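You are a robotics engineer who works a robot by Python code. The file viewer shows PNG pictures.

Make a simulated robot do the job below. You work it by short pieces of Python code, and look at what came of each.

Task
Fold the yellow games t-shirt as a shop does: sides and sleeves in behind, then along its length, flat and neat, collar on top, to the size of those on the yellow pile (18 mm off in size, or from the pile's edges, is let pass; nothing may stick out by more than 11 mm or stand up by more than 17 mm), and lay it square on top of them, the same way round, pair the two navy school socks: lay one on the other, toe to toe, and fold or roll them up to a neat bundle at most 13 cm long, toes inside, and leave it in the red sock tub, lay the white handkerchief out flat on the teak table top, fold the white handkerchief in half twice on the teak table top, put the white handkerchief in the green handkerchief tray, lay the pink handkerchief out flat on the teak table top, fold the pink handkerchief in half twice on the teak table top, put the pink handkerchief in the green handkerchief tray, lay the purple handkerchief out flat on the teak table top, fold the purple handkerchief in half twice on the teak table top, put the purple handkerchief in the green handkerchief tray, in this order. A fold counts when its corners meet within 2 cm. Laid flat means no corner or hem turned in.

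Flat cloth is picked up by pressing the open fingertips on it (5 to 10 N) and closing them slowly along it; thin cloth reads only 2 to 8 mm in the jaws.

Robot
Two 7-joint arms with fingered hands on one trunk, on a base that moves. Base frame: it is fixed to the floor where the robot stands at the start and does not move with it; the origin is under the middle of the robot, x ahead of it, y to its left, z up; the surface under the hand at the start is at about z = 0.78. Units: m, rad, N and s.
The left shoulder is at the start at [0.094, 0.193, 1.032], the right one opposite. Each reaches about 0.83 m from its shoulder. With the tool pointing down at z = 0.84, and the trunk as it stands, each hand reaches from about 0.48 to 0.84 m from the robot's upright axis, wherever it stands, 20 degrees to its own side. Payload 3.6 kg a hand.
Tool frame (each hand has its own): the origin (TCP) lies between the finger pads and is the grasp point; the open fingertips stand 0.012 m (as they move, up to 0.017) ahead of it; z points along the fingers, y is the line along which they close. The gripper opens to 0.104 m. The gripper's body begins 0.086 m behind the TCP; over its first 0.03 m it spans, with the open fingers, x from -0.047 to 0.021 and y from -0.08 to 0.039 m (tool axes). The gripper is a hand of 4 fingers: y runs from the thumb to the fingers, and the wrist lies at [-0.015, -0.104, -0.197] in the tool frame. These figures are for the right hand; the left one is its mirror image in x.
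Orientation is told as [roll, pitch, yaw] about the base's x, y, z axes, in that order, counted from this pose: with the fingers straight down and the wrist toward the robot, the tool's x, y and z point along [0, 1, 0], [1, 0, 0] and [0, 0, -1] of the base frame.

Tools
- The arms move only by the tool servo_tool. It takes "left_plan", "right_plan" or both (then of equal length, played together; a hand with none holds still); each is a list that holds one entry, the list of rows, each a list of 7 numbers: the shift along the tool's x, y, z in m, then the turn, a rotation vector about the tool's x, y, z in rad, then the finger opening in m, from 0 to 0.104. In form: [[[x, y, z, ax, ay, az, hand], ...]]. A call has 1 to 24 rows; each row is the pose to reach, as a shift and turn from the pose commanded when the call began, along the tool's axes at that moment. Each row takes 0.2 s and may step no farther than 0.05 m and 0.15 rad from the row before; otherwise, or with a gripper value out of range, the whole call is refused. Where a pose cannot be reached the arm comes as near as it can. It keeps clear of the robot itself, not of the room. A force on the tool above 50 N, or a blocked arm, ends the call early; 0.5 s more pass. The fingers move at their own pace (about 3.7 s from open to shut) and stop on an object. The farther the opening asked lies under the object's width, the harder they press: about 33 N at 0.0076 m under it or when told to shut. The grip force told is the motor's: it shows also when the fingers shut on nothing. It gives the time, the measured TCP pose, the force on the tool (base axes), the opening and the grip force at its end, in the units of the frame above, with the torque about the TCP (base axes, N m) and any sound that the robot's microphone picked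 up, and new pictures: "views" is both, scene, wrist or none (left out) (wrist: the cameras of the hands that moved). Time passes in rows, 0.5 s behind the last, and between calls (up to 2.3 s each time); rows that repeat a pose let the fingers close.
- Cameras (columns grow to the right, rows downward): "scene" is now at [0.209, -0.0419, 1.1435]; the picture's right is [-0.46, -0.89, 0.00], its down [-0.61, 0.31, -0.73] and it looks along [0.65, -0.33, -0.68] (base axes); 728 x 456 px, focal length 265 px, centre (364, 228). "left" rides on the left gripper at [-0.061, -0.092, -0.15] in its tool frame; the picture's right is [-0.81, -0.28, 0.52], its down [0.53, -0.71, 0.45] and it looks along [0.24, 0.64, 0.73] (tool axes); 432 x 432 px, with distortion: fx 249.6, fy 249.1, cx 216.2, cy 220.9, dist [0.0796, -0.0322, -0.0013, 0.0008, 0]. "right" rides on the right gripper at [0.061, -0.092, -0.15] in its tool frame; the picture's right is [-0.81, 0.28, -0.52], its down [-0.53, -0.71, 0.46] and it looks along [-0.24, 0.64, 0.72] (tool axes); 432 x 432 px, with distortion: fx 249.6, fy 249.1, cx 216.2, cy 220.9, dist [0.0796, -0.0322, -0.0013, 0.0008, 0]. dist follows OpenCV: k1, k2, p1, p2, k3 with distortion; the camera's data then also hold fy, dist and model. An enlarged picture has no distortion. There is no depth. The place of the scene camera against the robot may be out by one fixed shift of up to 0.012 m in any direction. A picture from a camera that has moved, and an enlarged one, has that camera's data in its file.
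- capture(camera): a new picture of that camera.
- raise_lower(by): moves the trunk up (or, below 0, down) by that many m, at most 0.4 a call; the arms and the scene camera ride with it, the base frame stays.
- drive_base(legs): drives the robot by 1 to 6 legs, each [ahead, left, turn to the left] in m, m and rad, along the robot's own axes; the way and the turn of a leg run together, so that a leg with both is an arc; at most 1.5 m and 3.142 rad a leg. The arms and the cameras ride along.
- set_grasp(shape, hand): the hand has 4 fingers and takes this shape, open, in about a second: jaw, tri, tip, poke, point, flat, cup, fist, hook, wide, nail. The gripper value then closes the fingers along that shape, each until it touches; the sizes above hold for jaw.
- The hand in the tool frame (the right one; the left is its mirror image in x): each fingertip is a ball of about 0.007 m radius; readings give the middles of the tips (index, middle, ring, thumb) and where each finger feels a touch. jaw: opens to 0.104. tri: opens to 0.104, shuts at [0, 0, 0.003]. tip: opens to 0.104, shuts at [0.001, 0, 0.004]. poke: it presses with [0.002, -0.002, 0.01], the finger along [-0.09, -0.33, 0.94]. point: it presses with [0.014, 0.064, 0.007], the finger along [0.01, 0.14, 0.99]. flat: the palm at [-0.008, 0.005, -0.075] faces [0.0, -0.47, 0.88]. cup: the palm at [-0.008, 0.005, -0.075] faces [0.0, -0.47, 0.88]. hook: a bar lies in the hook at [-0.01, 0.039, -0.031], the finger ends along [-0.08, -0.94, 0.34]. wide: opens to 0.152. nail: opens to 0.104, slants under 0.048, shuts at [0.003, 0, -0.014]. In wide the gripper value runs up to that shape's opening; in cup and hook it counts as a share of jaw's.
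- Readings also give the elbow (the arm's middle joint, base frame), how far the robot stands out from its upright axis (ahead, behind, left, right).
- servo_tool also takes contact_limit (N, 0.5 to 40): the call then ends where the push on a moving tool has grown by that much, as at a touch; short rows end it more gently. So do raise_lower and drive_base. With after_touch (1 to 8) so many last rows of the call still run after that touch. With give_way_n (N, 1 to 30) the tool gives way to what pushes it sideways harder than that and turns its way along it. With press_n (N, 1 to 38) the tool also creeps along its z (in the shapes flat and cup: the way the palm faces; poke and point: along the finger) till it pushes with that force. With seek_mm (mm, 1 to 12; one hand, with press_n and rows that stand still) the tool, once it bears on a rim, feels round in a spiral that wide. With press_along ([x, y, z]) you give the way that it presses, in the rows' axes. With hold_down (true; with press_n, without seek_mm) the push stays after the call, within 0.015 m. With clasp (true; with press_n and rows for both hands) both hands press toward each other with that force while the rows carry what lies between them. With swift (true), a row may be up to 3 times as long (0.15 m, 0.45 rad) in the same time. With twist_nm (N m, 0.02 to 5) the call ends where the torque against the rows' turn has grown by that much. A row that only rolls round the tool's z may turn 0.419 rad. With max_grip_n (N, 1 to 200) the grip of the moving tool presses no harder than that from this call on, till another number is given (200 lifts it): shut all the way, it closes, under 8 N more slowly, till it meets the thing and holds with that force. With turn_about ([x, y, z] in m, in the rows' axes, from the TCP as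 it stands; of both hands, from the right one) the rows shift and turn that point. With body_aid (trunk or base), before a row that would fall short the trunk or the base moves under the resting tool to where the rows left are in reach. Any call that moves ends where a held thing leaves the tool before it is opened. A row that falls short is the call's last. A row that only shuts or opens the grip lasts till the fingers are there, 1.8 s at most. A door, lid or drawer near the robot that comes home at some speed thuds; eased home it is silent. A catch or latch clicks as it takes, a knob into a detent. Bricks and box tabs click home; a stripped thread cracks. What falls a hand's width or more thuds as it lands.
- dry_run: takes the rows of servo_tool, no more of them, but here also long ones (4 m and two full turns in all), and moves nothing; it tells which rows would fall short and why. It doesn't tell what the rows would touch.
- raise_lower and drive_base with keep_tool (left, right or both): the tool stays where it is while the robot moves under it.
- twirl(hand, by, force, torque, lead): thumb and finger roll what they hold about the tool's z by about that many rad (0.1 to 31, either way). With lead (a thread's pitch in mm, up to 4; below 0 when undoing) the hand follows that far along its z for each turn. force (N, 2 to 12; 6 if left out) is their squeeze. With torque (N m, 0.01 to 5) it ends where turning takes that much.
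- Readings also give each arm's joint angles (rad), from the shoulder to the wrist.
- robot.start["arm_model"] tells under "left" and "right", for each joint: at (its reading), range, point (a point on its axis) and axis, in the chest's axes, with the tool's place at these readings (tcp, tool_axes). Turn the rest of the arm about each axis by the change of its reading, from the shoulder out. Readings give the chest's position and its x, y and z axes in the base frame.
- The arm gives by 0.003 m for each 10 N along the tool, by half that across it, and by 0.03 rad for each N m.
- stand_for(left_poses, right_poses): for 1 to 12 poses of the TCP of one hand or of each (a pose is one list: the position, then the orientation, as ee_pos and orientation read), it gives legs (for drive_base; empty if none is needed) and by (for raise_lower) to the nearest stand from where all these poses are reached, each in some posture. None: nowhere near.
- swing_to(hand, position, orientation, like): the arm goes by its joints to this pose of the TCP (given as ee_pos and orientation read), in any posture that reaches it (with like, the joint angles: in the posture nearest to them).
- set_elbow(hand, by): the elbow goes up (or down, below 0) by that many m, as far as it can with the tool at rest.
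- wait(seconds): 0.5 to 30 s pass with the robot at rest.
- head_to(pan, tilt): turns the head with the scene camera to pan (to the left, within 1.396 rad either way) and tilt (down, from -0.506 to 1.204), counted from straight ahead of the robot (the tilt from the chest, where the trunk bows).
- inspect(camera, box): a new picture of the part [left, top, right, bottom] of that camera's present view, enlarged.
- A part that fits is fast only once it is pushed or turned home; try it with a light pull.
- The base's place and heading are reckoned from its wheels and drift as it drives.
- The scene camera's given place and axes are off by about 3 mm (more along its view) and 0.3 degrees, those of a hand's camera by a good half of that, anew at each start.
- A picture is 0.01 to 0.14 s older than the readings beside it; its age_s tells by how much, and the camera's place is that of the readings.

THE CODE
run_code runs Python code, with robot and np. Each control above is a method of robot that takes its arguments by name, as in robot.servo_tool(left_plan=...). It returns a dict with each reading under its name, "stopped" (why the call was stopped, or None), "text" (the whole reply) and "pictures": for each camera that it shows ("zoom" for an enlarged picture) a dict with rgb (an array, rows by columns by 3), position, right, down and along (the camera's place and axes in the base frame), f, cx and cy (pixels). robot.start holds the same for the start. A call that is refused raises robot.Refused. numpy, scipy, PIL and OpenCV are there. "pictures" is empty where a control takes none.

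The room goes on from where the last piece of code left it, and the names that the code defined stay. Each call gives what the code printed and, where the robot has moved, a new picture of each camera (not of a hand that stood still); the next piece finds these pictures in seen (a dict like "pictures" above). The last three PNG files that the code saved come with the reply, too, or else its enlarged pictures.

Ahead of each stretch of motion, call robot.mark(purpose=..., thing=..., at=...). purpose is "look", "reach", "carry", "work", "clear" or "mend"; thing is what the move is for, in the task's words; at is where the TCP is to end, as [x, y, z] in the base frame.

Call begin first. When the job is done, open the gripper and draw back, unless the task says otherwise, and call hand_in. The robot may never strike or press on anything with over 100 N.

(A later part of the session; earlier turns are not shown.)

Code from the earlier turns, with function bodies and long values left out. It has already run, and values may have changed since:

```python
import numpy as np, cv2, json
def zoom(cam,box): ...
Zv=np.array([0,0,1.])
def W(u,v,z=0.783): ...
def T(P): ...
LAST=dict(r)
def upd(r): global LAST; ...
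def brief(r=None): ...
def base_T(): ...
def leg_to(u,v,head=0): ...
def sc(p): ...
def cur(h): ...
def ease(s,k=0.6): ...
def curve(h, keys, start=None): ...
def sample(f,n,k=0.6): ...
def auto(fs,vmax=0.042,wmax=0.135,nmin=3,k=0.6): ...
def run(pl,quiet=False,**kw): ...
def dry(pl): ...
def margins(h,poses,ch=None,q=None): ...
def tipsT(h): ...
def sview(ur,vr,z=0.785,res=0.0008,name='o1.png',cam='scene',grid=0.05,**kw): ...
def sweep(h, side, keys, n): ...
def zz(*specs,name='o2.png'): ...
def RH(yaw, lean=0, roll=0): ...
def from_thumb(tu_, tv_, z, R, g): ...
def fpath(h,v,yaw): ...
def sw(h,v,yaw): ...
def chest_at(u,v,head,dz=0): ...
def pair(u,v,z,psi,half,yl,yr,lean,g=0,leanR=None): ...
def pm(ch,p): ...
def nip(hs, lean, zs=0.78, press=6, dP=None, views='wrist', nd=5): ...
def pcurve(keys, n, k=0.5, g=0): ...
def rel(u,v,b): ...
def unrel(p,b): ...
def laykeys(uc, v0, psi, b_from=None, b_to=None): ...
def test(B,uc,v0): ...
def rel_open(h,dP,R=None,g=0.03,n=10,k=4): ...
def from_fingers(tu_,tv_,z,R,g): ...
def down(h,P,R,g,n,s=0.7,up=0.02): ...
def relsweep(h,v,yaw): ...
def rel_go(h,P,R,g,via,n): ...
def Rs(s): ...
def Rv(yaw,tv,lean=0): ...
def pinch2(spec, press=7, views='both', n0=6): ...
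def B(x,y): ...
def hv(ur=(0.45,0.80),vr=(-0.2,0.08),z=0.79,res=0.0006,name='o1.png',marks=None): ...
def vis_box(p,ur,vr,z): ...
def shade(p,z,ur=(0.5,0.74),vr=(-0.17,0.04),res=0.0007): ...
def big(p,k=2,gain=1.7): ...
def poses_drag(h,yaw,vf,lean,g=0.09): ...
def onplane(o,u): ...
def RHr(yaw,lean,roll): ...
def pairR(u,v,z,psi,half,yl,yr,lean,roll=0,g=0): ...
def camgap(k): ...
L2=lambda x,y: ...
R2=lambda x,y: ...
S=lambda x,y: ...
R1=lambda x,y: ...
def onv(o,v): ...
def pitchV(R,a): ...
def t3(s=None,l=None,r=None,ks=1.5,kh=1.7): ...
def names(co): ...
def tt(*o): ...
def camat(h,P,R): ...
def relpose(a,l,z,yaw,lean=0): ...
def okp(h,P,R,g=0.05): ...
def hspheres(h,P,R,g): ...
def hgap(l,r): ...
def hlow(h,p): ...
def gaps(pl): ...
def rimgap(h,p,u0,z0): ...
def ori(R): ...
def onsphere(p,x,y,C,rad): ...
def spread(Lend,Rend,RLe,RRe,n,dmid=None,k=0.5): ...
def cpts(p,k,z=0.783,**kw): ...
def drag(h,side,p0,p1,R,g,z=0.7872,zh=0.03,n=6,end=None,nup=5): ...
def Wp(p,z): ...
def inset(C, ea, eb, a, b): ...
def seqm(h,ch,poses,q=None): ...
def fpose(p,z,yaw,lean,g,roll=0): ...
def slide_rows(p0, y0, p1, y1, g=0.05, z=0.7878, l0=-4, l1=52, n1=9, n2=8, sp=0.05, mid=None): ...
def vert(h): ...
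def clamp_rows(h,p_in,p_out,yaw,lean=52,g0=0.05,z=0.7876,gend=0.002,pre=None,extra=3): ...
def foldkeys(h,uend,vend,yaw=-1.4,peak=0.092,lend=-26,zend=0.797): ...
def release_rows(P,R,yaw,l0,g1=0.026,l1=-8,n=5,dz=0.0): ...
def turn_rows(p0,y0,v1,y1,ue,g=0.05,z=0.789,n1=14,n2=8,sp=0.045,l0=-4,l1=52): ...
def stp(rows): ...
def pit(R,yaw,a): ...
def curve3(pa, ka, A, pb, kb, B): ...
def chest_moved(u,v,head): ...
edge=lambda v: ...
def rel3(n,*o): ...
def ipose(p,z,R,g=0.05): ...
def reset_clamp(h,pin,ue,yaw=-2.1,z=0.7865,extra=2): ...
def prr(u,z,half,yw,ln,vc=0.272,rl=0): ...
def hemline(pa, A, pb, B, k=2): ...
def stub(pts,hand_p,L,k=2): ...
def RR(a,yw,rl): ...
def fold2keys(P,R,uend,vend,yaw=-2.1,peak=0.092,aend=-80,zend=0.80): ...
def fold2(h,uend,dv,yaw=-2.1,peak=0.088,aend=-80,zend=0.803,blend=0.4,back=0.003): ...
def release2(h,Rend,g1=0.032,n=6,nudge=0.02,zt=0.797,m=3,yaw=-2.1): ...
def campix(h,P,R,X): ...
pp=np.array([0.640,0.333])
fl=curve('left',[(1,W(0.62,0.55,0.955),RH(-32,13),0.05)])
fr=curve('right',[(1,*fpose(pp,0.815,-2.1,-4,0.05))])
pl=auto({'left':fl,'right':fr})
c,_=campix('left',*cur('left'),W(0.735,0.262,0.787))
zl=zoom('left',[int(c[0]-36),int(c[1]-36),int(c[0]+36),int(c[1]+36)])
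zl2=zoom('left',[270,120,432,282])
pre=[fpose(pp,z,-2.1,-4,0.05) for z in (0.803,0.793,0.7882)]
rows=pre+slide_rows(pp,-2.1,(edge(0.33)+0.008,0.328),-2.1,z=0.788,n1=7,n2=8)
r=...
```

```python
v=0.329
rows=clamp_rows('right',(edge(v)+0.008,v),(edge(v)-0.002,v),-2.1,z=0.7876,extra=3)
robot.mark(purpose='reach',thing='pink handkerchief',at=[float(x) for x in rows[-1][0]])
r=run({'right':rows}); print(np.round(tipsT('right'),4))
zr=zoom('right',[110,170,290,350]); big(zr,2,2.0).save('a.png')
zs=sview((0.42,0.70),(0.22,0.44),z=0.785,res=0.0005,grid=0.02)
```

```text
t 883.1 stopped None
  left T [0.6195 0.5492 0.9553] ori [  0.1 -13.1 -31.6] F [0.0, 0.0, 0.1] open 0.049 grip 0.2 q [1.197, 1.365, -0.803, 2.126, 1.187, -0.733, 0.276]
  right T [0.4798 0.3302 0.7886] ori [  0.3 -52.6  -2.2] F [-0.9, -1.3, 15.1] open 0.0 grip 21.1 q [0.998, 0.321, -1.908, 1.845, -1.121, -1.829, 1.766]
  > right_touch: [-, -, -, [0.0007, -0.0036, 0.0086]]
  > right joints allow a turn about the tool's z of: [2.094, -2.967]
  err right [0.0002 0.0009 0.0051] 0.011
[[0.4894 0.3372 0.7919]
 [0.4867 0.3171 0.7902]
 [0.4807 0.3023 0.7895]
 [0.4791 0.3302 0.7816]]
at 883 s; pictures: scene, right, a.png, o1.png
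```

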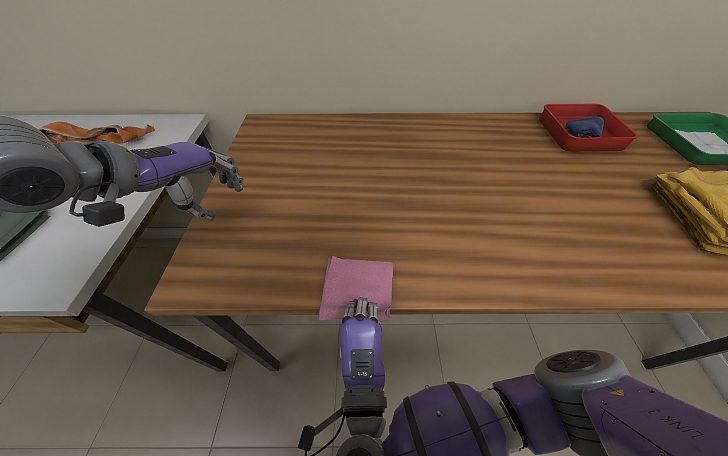

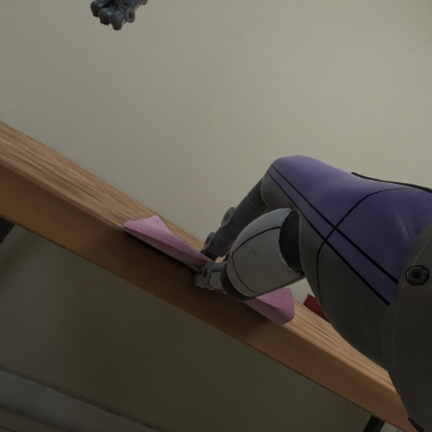

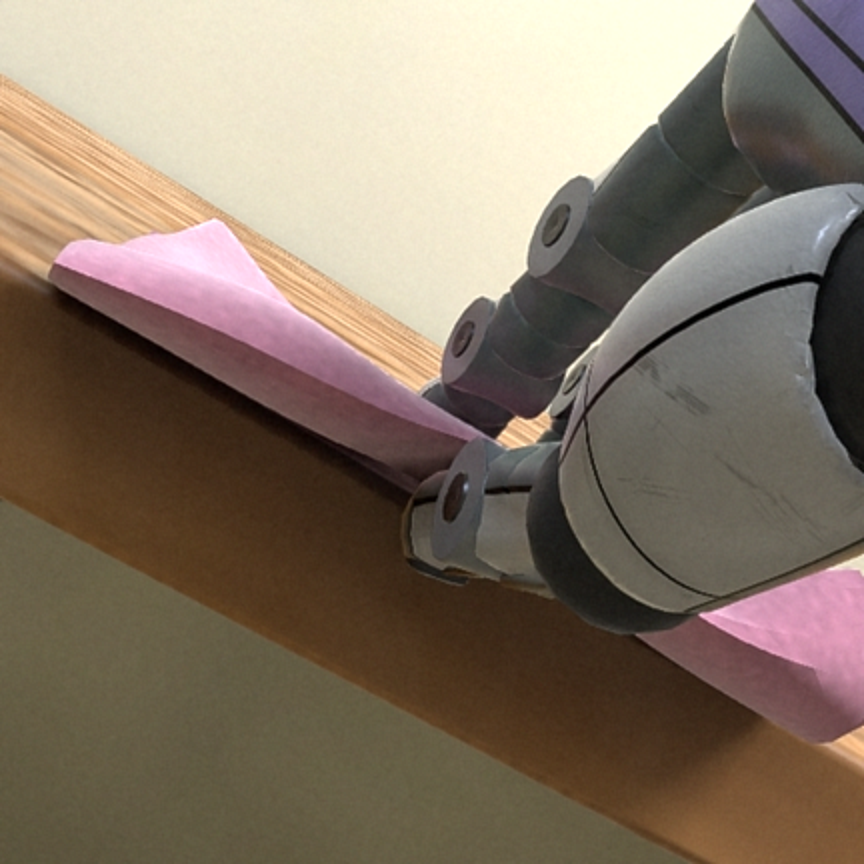

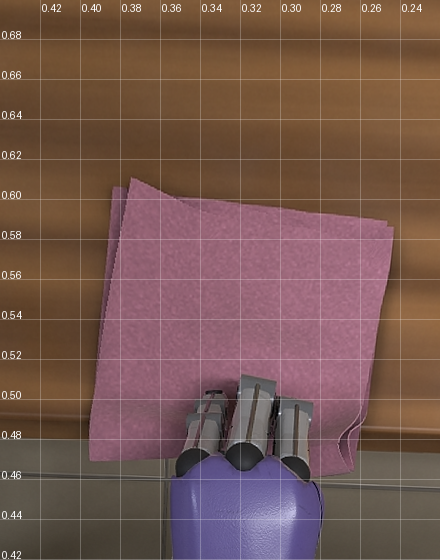

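```python
P,R=cur('right')
Pe,Re=relpose(0.58,-0.13,1.0,0,45)
fr=curve('right',[(0.08,W(0.478,0.33,0.797),R,0.0),(0.3,W(0.495,0.327,0.85),RH(-2,48),0.0),(0.55,W(0.545,0.31,0.915),RH(-2,45),0.0),(1,Pe,Re,0.0)])
rows=sample(fr,15,0.6); print(stp(rows)); r=dry({'right':rows})
if r['text'].startswith('every'):
    robot.mark(purpose='carry',thing='pink handkerchief',at=[float(x) for x in rows[-1][0]])
    r=run({'right':rows}); print(np.round(tipsT('right'),4))
    zr=zoom('right',[60,190,300,430]); big(zr,2,1.8).save('a.png')
    zl=zoom('left',[240,40,432,232]); big(zl,2,1.6).save('b.png')
```

```text
(np.float64(0.03766292687577967), np.float64(0.028255006917739647))
every row is in reach
right fingertips at the last pose, as now bent (base frame): [[0.72, -0.026, 0.995], [0.712, -0.043, 0.995], [0.702, -0.055, 0.995], [0.707, -0.027, 0.986]]
t 886.9 stopped None
  left T [0.6201 0.5493 0.9549] ori [  0.1 -13.  -31.6] F [0.1, -0.2, 0.2] open 0.049 grip 0.0 q [1.197, 1.365, -0.803, 2.126, 1.187, -0.733, 0.276]
  right T [0.6902 0.1629 0.9937] ori [  0.2 -44.2  -2.7] F [-0.7, -0.2, -0.7] open 0.0 grip 29.1 q [1.295, 0.841, -1.101, 2.197, -0.246, -1.241, 1.34]
  > right joints allow a turn about the tool's z of: [2.094, -1.396]
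  err right [ 0.0018 -0.002  -0.0063] 0.016
[[0.7011 0.1705 0.9954]
 [0.696  0.1559 0.9923]
 [0.6848 0.1357 0.9928]
 [0.6897 0.1666 0.9889]]
at 888 s; pictures: scene, right, a.png, b.png
```

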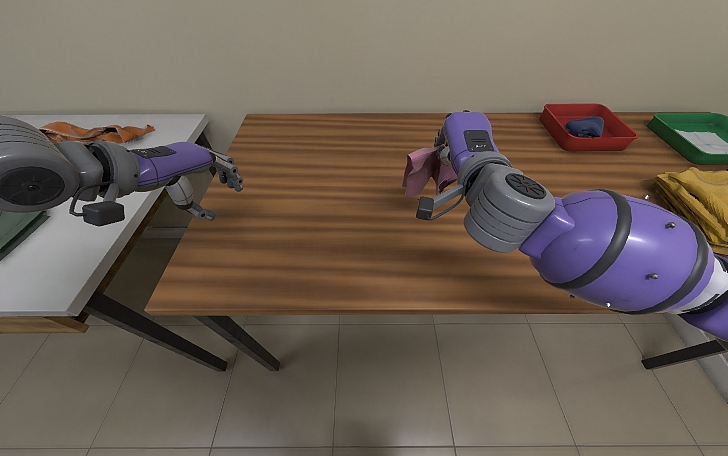

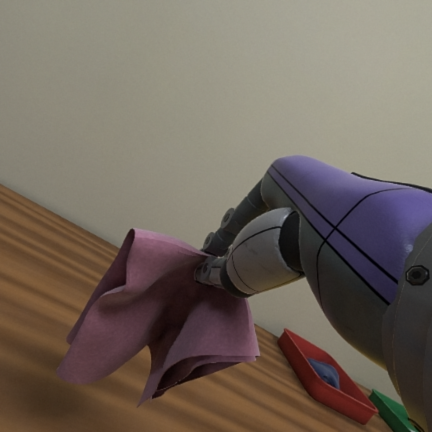

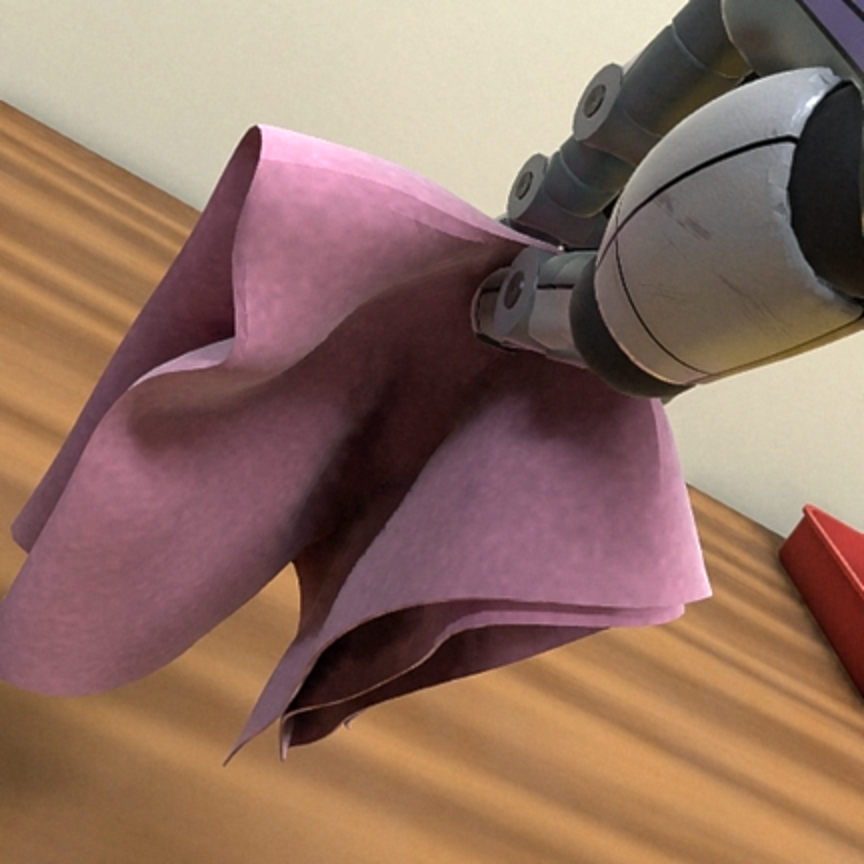

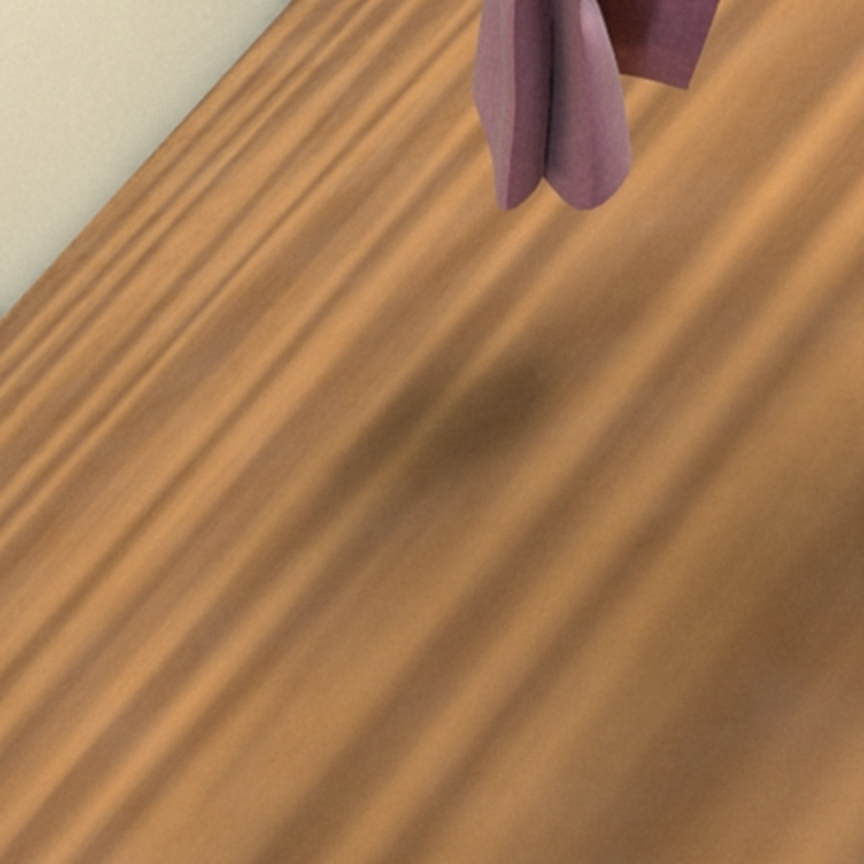

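```python
Pe,Re=relpose(0.62,-0.15,0.995,0,2)
pl=auto({'right':curve('right',[(1,Pe,Re,0.0)])}); print(len(pl['right'])); r=dry(pl)
if r['text'].startswith('every'):
    robot.mark(purpose='carry',thing='pink handkerchief',at=[float(x) for x in Pe])
    r=run(pl); print(np.round(tipsT('right'),4))
    zr=zoom('right',[100,130,320,350]); big(zr,2,1.8).save('a.png')
    zl=zoom('left',[220,0,400,180]); big(zl,2,1.6).save('b.png')
```

```text
8
every row is in reach
right fingertips at the last pose, as now bent (base frame): [[0.75, -0.053, 0.989], [0.736, -0.07, 0.991], [0.727, -0.08, 0.998], [0.736, -0.053, 0.992]]
t 890.5 stopped None
  left T [0.6202 0.5492 0.9551] ori [  0.1 -13.  -31.6] F [0.1, -0.1, 0.1] open 0.049 grip 0.0 q [1.197, 1.365, -0.803, 2.126, 1.185, -0.733, 0.276]
  right T [0.7279 0.144  0.9954] ori [ 0.  -1.9 -2. ] F [-0.6, -0.3, -0.7] open 0.0 grip 33.0 q [1.705, 0.668, -1.028, 1.684, 0.806, -1.461, 0.834]
  > right joints allow a turn about the tool's z of: [2.094, -1.92]
  err right [0.0003 0.0005 0.0004] 0.004
[[0.7371 0.1506 0.9903]
 [0.7286 0.1303 0.9913]
 [0.7227 0.1178 0.9979]
 [0.7249 0.1468 0.9923]]
at 891 s; pictures: scene, right, a.png, b.png
```

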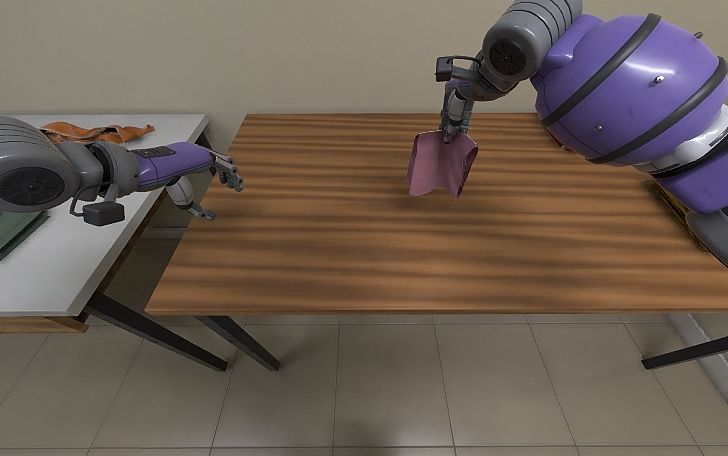

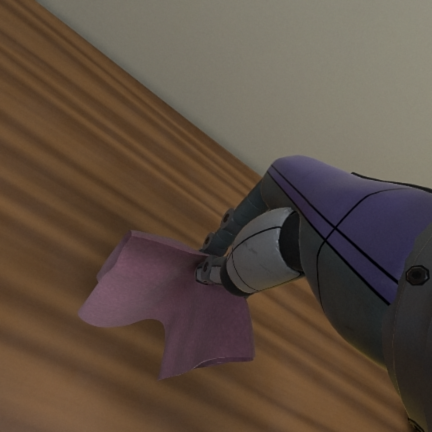

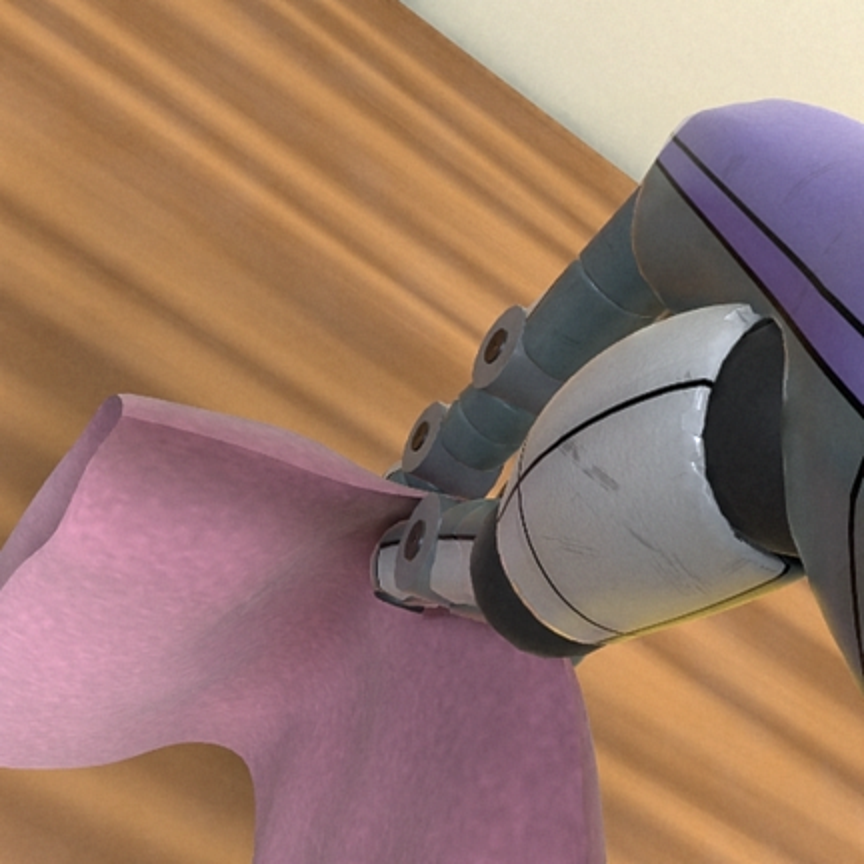

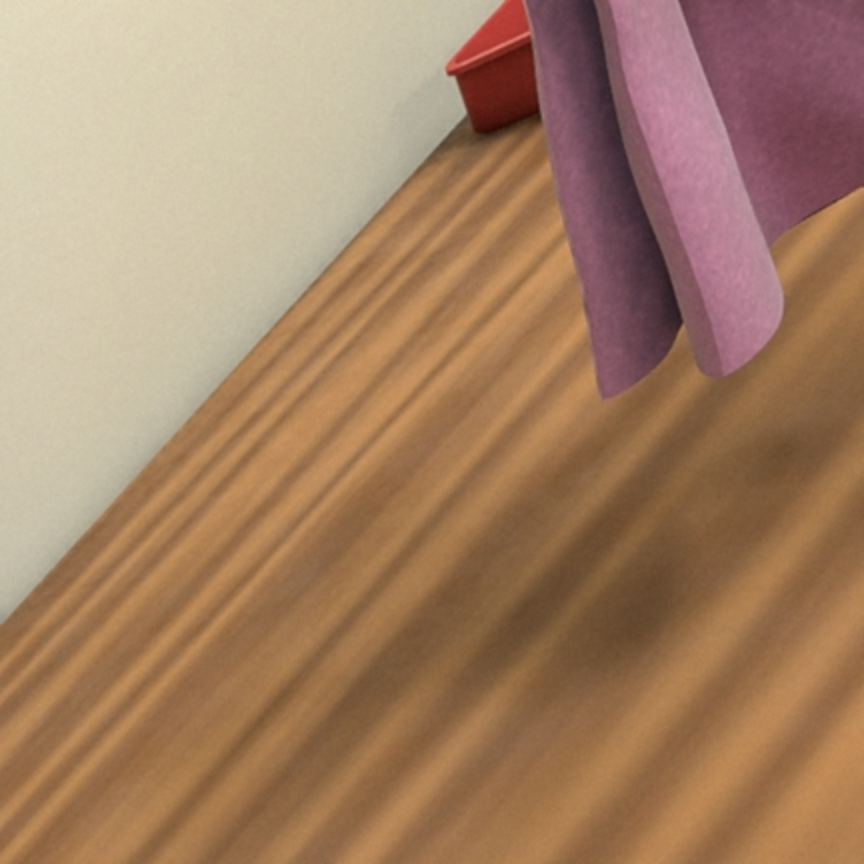

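```python
zs=sc(zoom('scene',[385,120,513,200])); big(zs,1.5,1.4).save('a.png')
zr=zoom('right',[60,200,270,410]); big(zr,2,1.8).save('b.png')
print(LAST['stands out'],LAST['trunk travel left (down, up)'],T(LAST['chest position']))
```

```text
[0.66, 0.26, 0.56, 0.44] [-0.407, 0.129] [0.16319252 0.31986885 1.1838    ]
at 891 s; pictures: a.png, b.png
```

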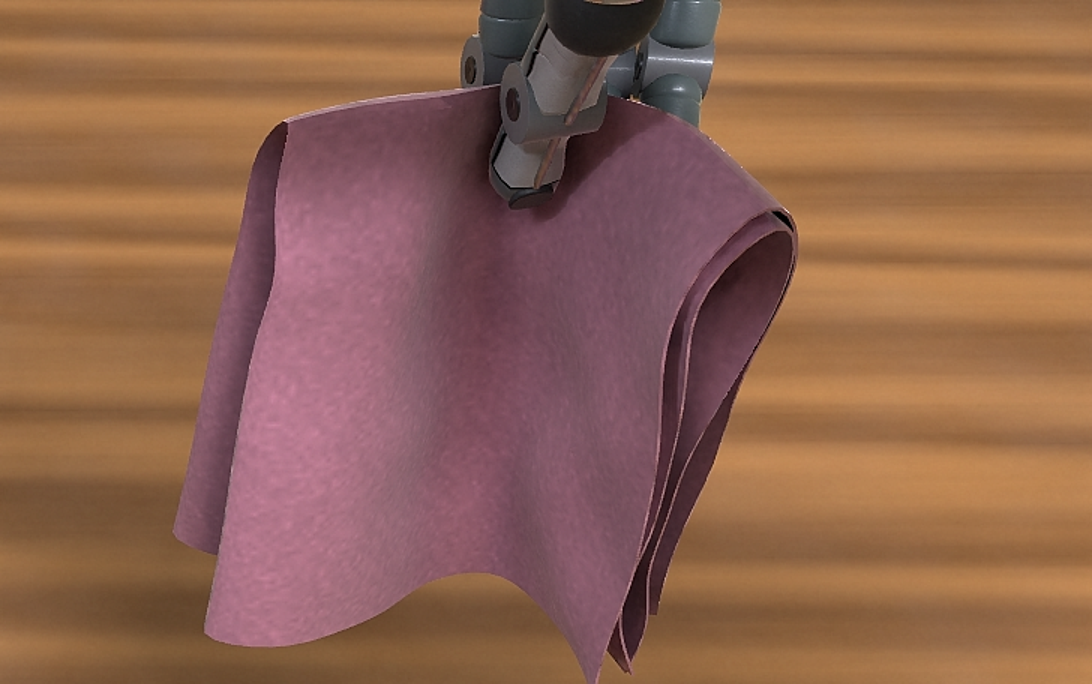

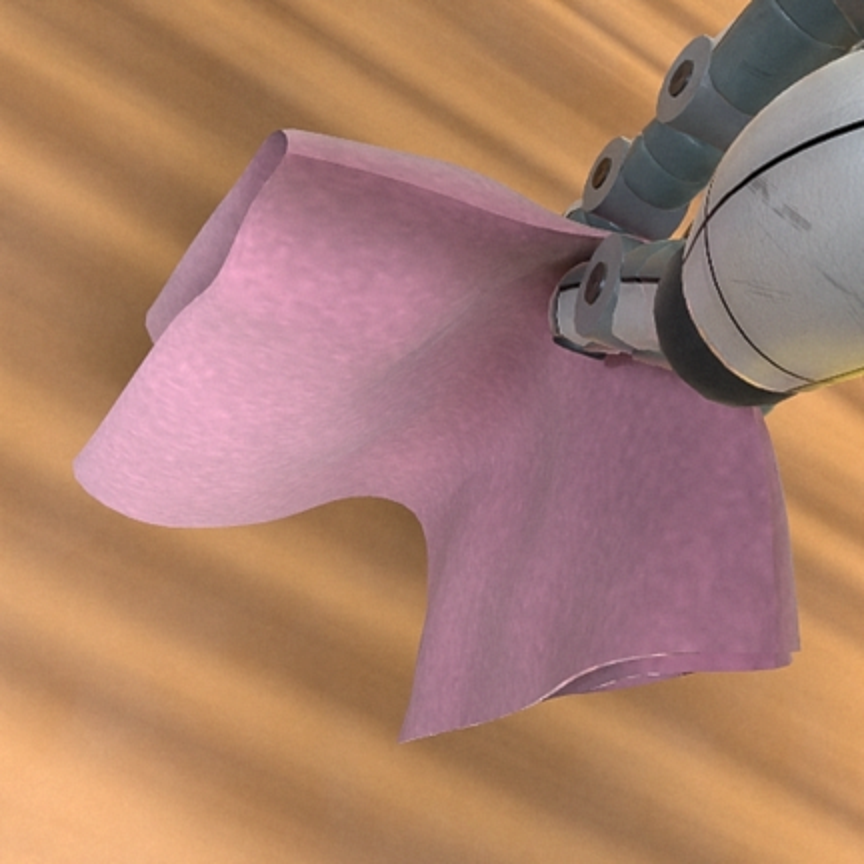

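```python
for ub,vb,hd in((0.232,-0.558,-1.8),(0.245,-0.56,-2)):
  for dz in (0,-0.05,-0.1,-0.15):
    c,A=chest_moved(ub,vb,hd); ch=(c+Zv*dz,A)
    ps=[(W(0.85,-0.757,0.95),RH(0,2),0),(W(0.92,-0.757,0.885),RH(0,0),0),(W(0.97,-0.757,0.84),RH(0,0),0),(W(1.005,-0.757,0.808),RH(0,0),0),(W(1.005,-0.757,0.808),RH(0,-8),0),(W(1.005,-0.757,0.808),RH(0,8),0),(W(1.04,-0.757,0.808),RH(0,10),0),(W(1.04,-0.757,0.808),RH(0,18),0)]
    print(ub,dz,margins('right',ps,ch=ch))
for ln,ut in((0,1.0),(8,1.0),(8,1.02),(16,1.02)):
    R=RH(0,ln); p=(from_thumb(ut,-0.757,0.803,R,0.03),R,0.03); print(ln,ut,np.round(T(p[0]),3),rimgap('right',p,1.095,0.822))
```

```text
0.232 0 [0.71, 0.92, 0.58, -0.045, -0.075, -0.015, -0.069, -0.025]
0.232 -0.05 [0.65, 0.85, 0.72, -0.02, -0.047, -1.627, -1.383, -0.007]
0.232 -0.1 [0.58, 0.78, 0.77, -0.016, -0.047, 0.61, -0.026, -1.733]
0.232 -0.15 [0.52, 0.71, 0.78, -0.008, -0.045, 0.68, -0.014, -1.694]
0.245 0 [0.69, 0.9, 0.74, -0.026, -0.057, -1.655, -1.357, -0.011]
0.245 -0.05 [0.63, 0.83, 0.8, -0.006, -0.043, 0.65, -0.022, -1.721]
0.245 -0.1 [0.57, 0.76, 0.83, 0.37, -0.033, 0.76, 0.16, 0.64]
0.245 -0.15 [0.51, 0.7, 0.83, 0.46, -0.029, -1.58, -1.626, -1.55]
0 1.0 [ 1.022 -0.757  0.806] 0.029
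8 1.0 [ 1.021 -0.757  0.81 ] 0.034
8 1.02 [ 1.041 -0.757  0.81 ] 0.015
16 1.02 [ 1.04  -0.757  0.812] 0.022
at 891 s; pictures: none, as the robot has not moved
```

```python
for ub,vb,hd in((0.232,-0.58,10),(0.232,-0.58,16),(0.232,-0.60,22)):
  for dz in (0,-0.05):
    c,A=chest_moved(ub,vb,hd); ch=(c+Zv*dz,A)
    ps=[(W(0.85,-0.757,0.95),RH(0,2),0),(W(0.92,-0.757,0.885),RH(0,0),0),(W(0.97,-0.757,0.84),RH(0,0),0),(W(1.005,-0.757,0.808),RH(0,0),0),(W(1.005,-0.757,0.808),RH(0,-4),0),(W(1.02,-0.757,0.808),RH(0,8),0),(W(1.04,-0.757,0.808),RH(0,12),0)]
    print(hd,dz,margins('right',ps,ch=ch))
print(robot.start['text'][:2500])
```

```text
10 0 [0.67, 0.88, 0.98, 0.49, -0.004, -1.588, -0.841]
10 -0.05 [0.62, 0.8, 0.96, 0.68, 0.48, 0.77, 0.65]
16 0 [0.6, 0.89, 1.04, 0.73, 0.57, 0.8, 0.67]
16 -0.05 [0.59, 0.79, 0.94, 0.86, 0.73, 0.93, 0.84]
22 0 [0.52, 0.89, 1.03, 0.9, 0.78, 0.95, 0.85]
22 -0.05 [0.52, 0.79, 0.93, 1.01, 0.9, 1.06, 0.99]
time_s: 0.0
left_ee_pos: [0.4633, -0.0079, 1.046]
left_orientation: [0.0, 0.0, 0.0]
left_contact_force: [0.0, 0.0, 0.0]
left_ft_torque: [0.0, 0.0, 0.0]
left_opening: 0.1037
left_gripper_force: 0.0
left_shape: jaw
left_fingertips: [[-0.006, 0.0583, 0.0033], [0.0111, 0.0593, 0.0032], [0.0281, 0.0606, 0.0001], [0.0001, -0.0587, 0.0021]]
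left_joint angles: [2.672, 0.4, -1.346, 1.946, 1.475, -1.773, 1.518]
left_elbow: [0.357, 0.288, 1.173]
right_ee_pos: [0.3947, -0.3767, 1.0802]
right_orientation: [0.0, 0.0, 0.0]
right_contact_force: [0.0, 0.0, 0.0]
right_ft_torque: [0.0, 0.0, 0.0]
right_opening: 0.1037
right_gripper_force: 0.1
right_shape: jaw
right_fingertips: [[0.006, 0.0581, 0.0031], [-0.0103, 0.0582, 0.0042], [-0.0281, 0.0586, 0.0001], [-0.0002, -0.0586, 0.0015]]
right_joint angles: [0.84, 1.662, 0.641, 2.007, 1.731, -1.716, 0.496]
right_elbow: [0.107, -0.502, 1.082]
trunk travel left (down, up): [-0.26, 0.276]
robot x, y, heading: [-0.0032, -0.0003, -0.001]
stands out: [0.54, 0.29, 0.35, 0.57]
chest position: [0.0779, -0.0, 1.044]
chest axes: [[0.8064, 0.0, -0.5913], [0.0, 1.0, 0.0], [0.5913, 0.0, 0.8064]]
head pan, tilt: [-0.475, 0.752]
at 891 s; pictures: none, as the robot has not moved
```

```python
Pe,Re=relpose(0.54,-0.29,1.03,-16,2)
pl=auto({'right':curve('right',[(1,Pe,Re,0.0)])}); print(len(pl['right'])); r=dry(pl)
if r['text'].startswith('every'):
    robot.mark(purpose='carry',thing='pink handkerchief',at=[float(x) for x in W(0.82,-0.72,1.03)])
    r=run(pl); print(LAST['stands out'],T(LAST['right_elbow']))
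    if LAST['stands out'][3]<0.56:
        r=upd(robot.drive_base(legs=[leg_to(0.225,-0.595,16)])); brief(r); print(base_T(),T(LAST['right_elbow']))
```

```text
6
every row is in reach
right fingertips at the last pose, as now bent (base frame): [[0.632, -0.166, 1.024], [0.614, -0.178, 1.026], [0.601, -0.185, 1.033], [0.619, -0.162, 1.027]]
t 892.9 stopped None
  left T [0.6201 0.5494 0.955 ] ori [  0.1 -13.  -31.5] F [0.0, -0.1, 0.0] open 0.049 grip 0.0 q [1.197, 1.367, -0.801, 2.128, 1.189, -0.735, 0.276]
  right T [0.6419 0.0071 1.0301] ori [ -0.1  -1.9 -18.2] F [-0.4, -0.3, -0.5] open 0.0 grip 33.0 q [1.641, 1.087, -0.89, 1.995, 0.922, -1.585, 0.997]
  > right joints allow a turn about the tool's z of: [2.443, -3.491]
  err right [-0.0004  0.0004  0.0001] 0.003
[0.58, 0.26, 0.56, 0.53] [ 0.32179294 -0.14479747  1.124     ]
t 901.3 stopped None
  left T [ 0.6405 -0.1952  0.9549] ori [  0.1 -13.  -14. ] F [0.1, -0.1, 0.3] open 0.049 grip 0.1 q [1.197, 1.367, -0.801, 2.126, 1.189, -0.735, 0.276]
  right T [ 0.825  -0.7059  1.03  ] ori [-0.2 -1.9 -0.7] F [-0.7, -0.6, -0.6] open 0.0 grip 32.8 q [1.642, 1.086, -0.89, 1.993, 0.922, -1.587, 0.995]
(np.float64(0.22500624651140674), np.float64(-0.5641740857491135), np.float64(15.542704220486918)) [ 0.56544783 -0.94681822  1.124     ]
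at 901 s; pictures: scene, right, left
```

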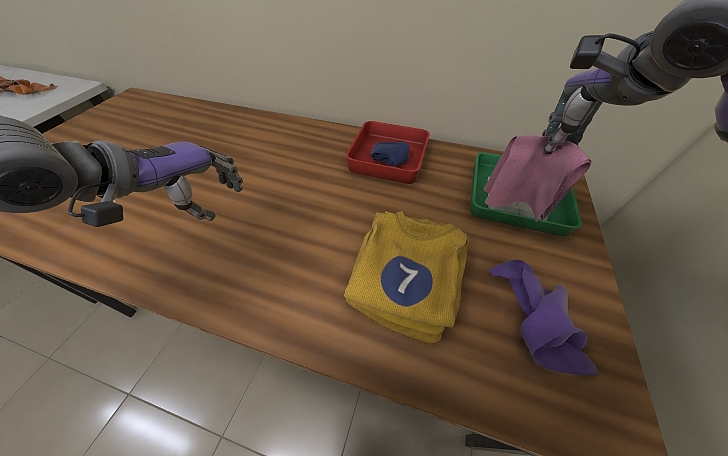

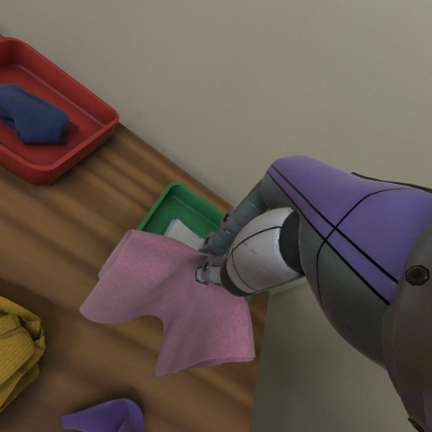

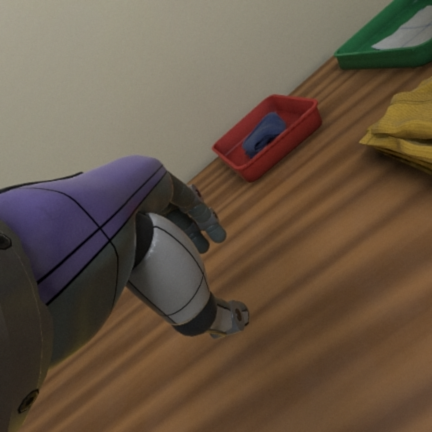

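```python
zs=sview((0.82,1.16),(-0.94,-0.58),z=0.82,res=0.0005,grid=0.02,name='o1.png')
zs=sc(zoom('scene',[460,120,620,230])); big(zs,1.6,1.3).save('a.png')
zr=zoom('right',[60,170,280,390]); big(zr,2,1.6).save('b.png')
```

```text
at 902 s; pictures: o1.png, a.png, b.png
```

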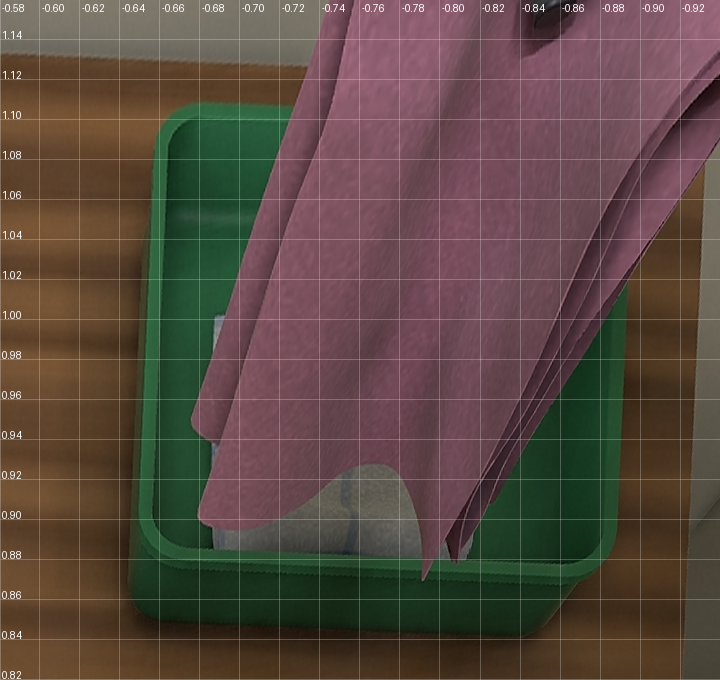

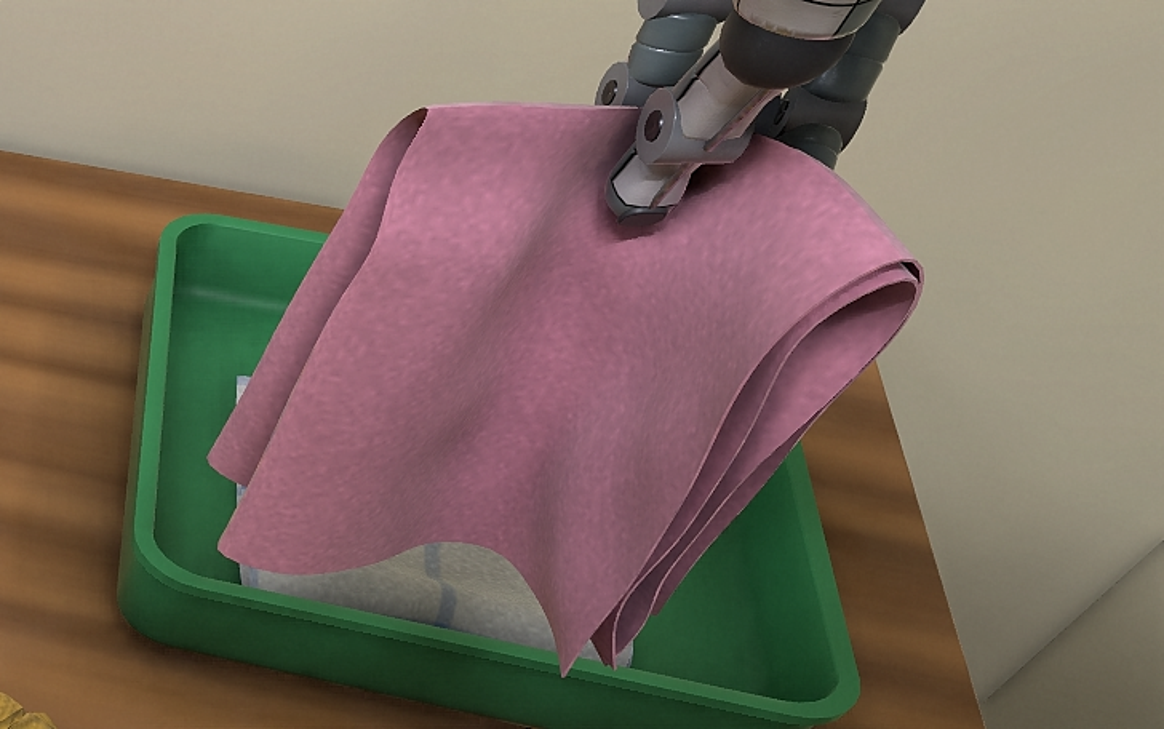

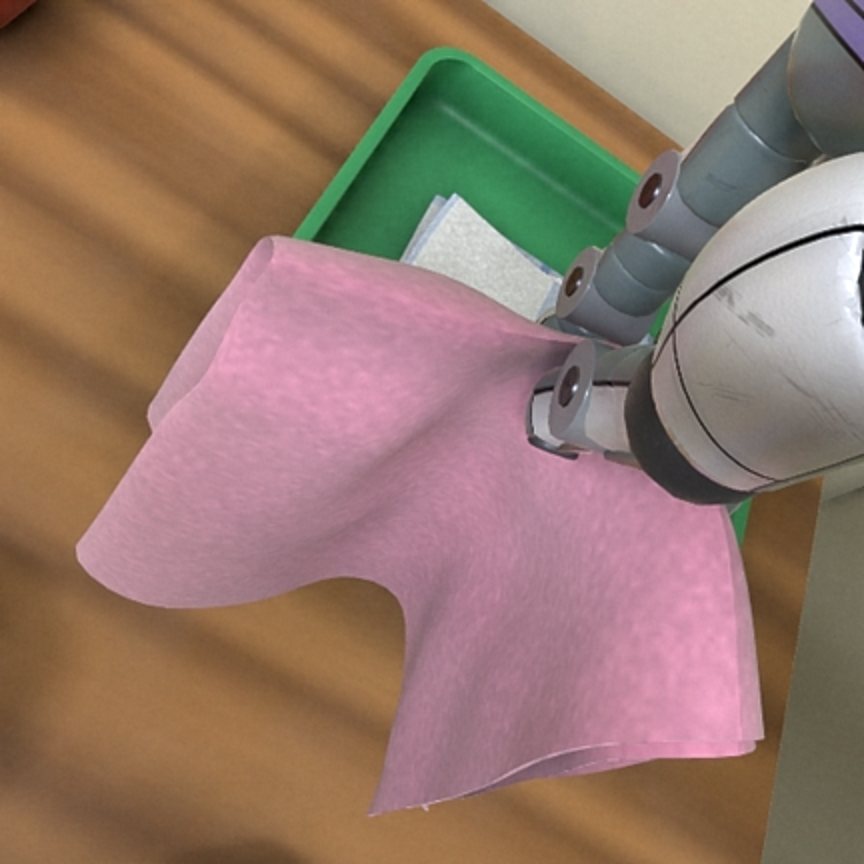

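```python
for n,a,b in(('BR',(566,675),(370,815)),('BL',(218,548),(77,552)),('CL',(428,107),(272,237)),('CR',(918,262),(763,738)),('BL2',(207,459),(147,418))):
    print(n,tt((zs,a[0]/1.6,a[1]/1.6),(zr,b[0]/2,b[1]/2)))
print(T(cur('right')[0]))
vt=-0.768
K=[(0.25,W(0.85,vt+0.012,0.935),RH(0,2),0.0),(0.45,W(0.905,vt,0.89),RH(0,0),0.0),(0.7,W(0.96,vt,0.86),RH(0,-2),0.0),(0.88,W(0.995,vt,0.832),RH(0,-3),0.0),(1,W(1.01,vt,0.812),RH(0,-3),0.0)]
FT=curve('right',K)
rows=sample(FT,20,0.5); print(margins('right',rows[::2]+rows[-1:])); print([rimgap('right',p,0.874,0.822) for p in rows]); r=dry({'right':rows})
```

```text
BR (array([ 0.7699, -0.7316,  0.919 ]), np.float64(0.0012))
BL (array([ 0.7946, -0.6439,  0.9187]), np.float64(0.0002))
CL (array([ 0.8064, -0.6436,  1.0525]), np.float64(0.0008))
CR (array([ 0.7775, -0.7401,  1.0487]), np.float64(0.001))
BL2 (array([ 0.827 , -0.6403,  0.9224]), np.float64(0.0007))
[ 0.82503261 -0.7059373   1.03      ]
[0.52, 0.54, 0.6, 0.71, 0.94, 0.98, 1.02, 0.91, 0.69, 0.51, 0.42]
[0.188, 0.173, 0.156, 0.138, 0.12, 0.103, 0.086, 0.071, 0.062, 0.06, 0.063, 0.068, 0.072, 0.077, 0.081, 0.083, 0.084, 0.085, 0.086, 0.086]
every row is in reach
right fingertips at the last pose, as now bent (base frame): [[0.776, -1.007, 0.806], [0.763, -1.024, 0.808], [0.754, -1.035, 0.815], [0.764, -1.007, 0.809]]
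at 902 s; pictures: scene
```

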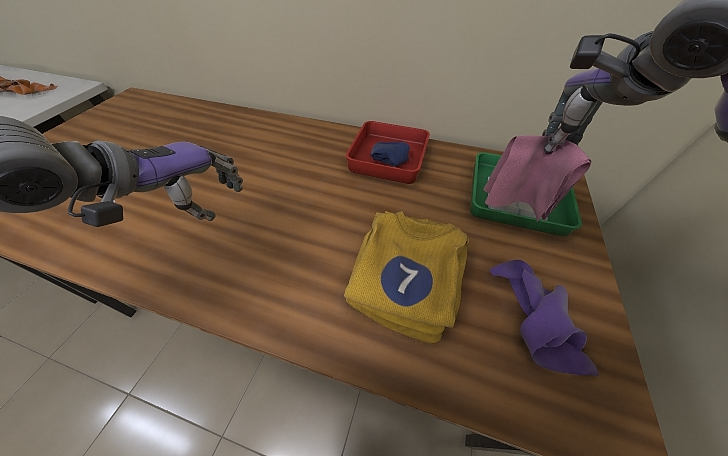

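```python
vt=-0.772; yw=10
K=[(0.28,W(0.855,vt+0.008,0.935),RH(yw,2),0.0),(0.46,W(0.905,vt,0.903),RH(yw,0),0.0),(0.7,W(0.957,vt,0.865),RH(yw,-2),0.0),(0.87,W(0.99,vt,0.834),RH(yw-2,-2),0.0),(1,W(1.01,vt,0.811),RH(yw-4,-2),0.0)]
FT=curve('right',K)
rows=[FT(0.72*ease((i+1)/15,0.5)) for i in range(15)]
R=RH(4,10)
print(margins('right',rows[::2]+[FT(0.87),FT(1),(from_thumb(1.004,vt,0.807,R,0.03),R,0.03),(from_thumb(1.022,vt,0.805,R,0.03),R,0.03)])); print(stp(rows)); r=dry({'right':rows+[FT(0.87),FT(1)]})
if r['text'].startswith('every'):
    robot.mark(purpose='carry',thing='pink handkerchief',at=[float(x) for x in FT(1)[0]])
    r=run({'right':rows})
    zs=sc(zoom('scene',[460,140,604,240])); big(zs,1.6,1.3).save('a.png')
    zr=zoom('right',[40,170,290,420]); big(zr,2,1.6).save('b.png')
```

```text
[0.52, 0.55, 0.63, 0.75, 0.97, 1.03, 1.05, 1.07, 0.77, 0.4, 0.71, 0.41]
(np.float64(0.022070219699073284), np.float64(0.03908117877968823))
every row is in reach
right fingertips at the last pose, as now bent (base frame): [[0.775, -1.009, 0.805], [0.764, -1.028, 0.807], [0.756, -1.04, 0.814], [0.762, -1.011, 0.808]]
t 905.6 stopped None
  left T [ 0.6405 -0.1952  0.955 ] ori [  0.1 -13.  -14. ] F [0.1, -0.3, 0.4] open 0.049 grip 0.1 q [1.197, 1.367, -0.803, 2.126, 1.187, -0.733, 0.274]
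  right T [ 0.9608 -0.7719  0.8615] ori [0.2 2.  9.7] F [-0.8, -0.6, -0.5] open 0.0 grip 33.3 q [1.515, 0.859, -0.972, 1.103, 1.028, -0.974, 0.291]
  > right joints allow a turn about the tool's z of: [1.396, -0.698]
  err right [-0.0003  0.0001 -0.    ] 0.004
at 906 s; pictures: scene, right, a.png, b.png
```

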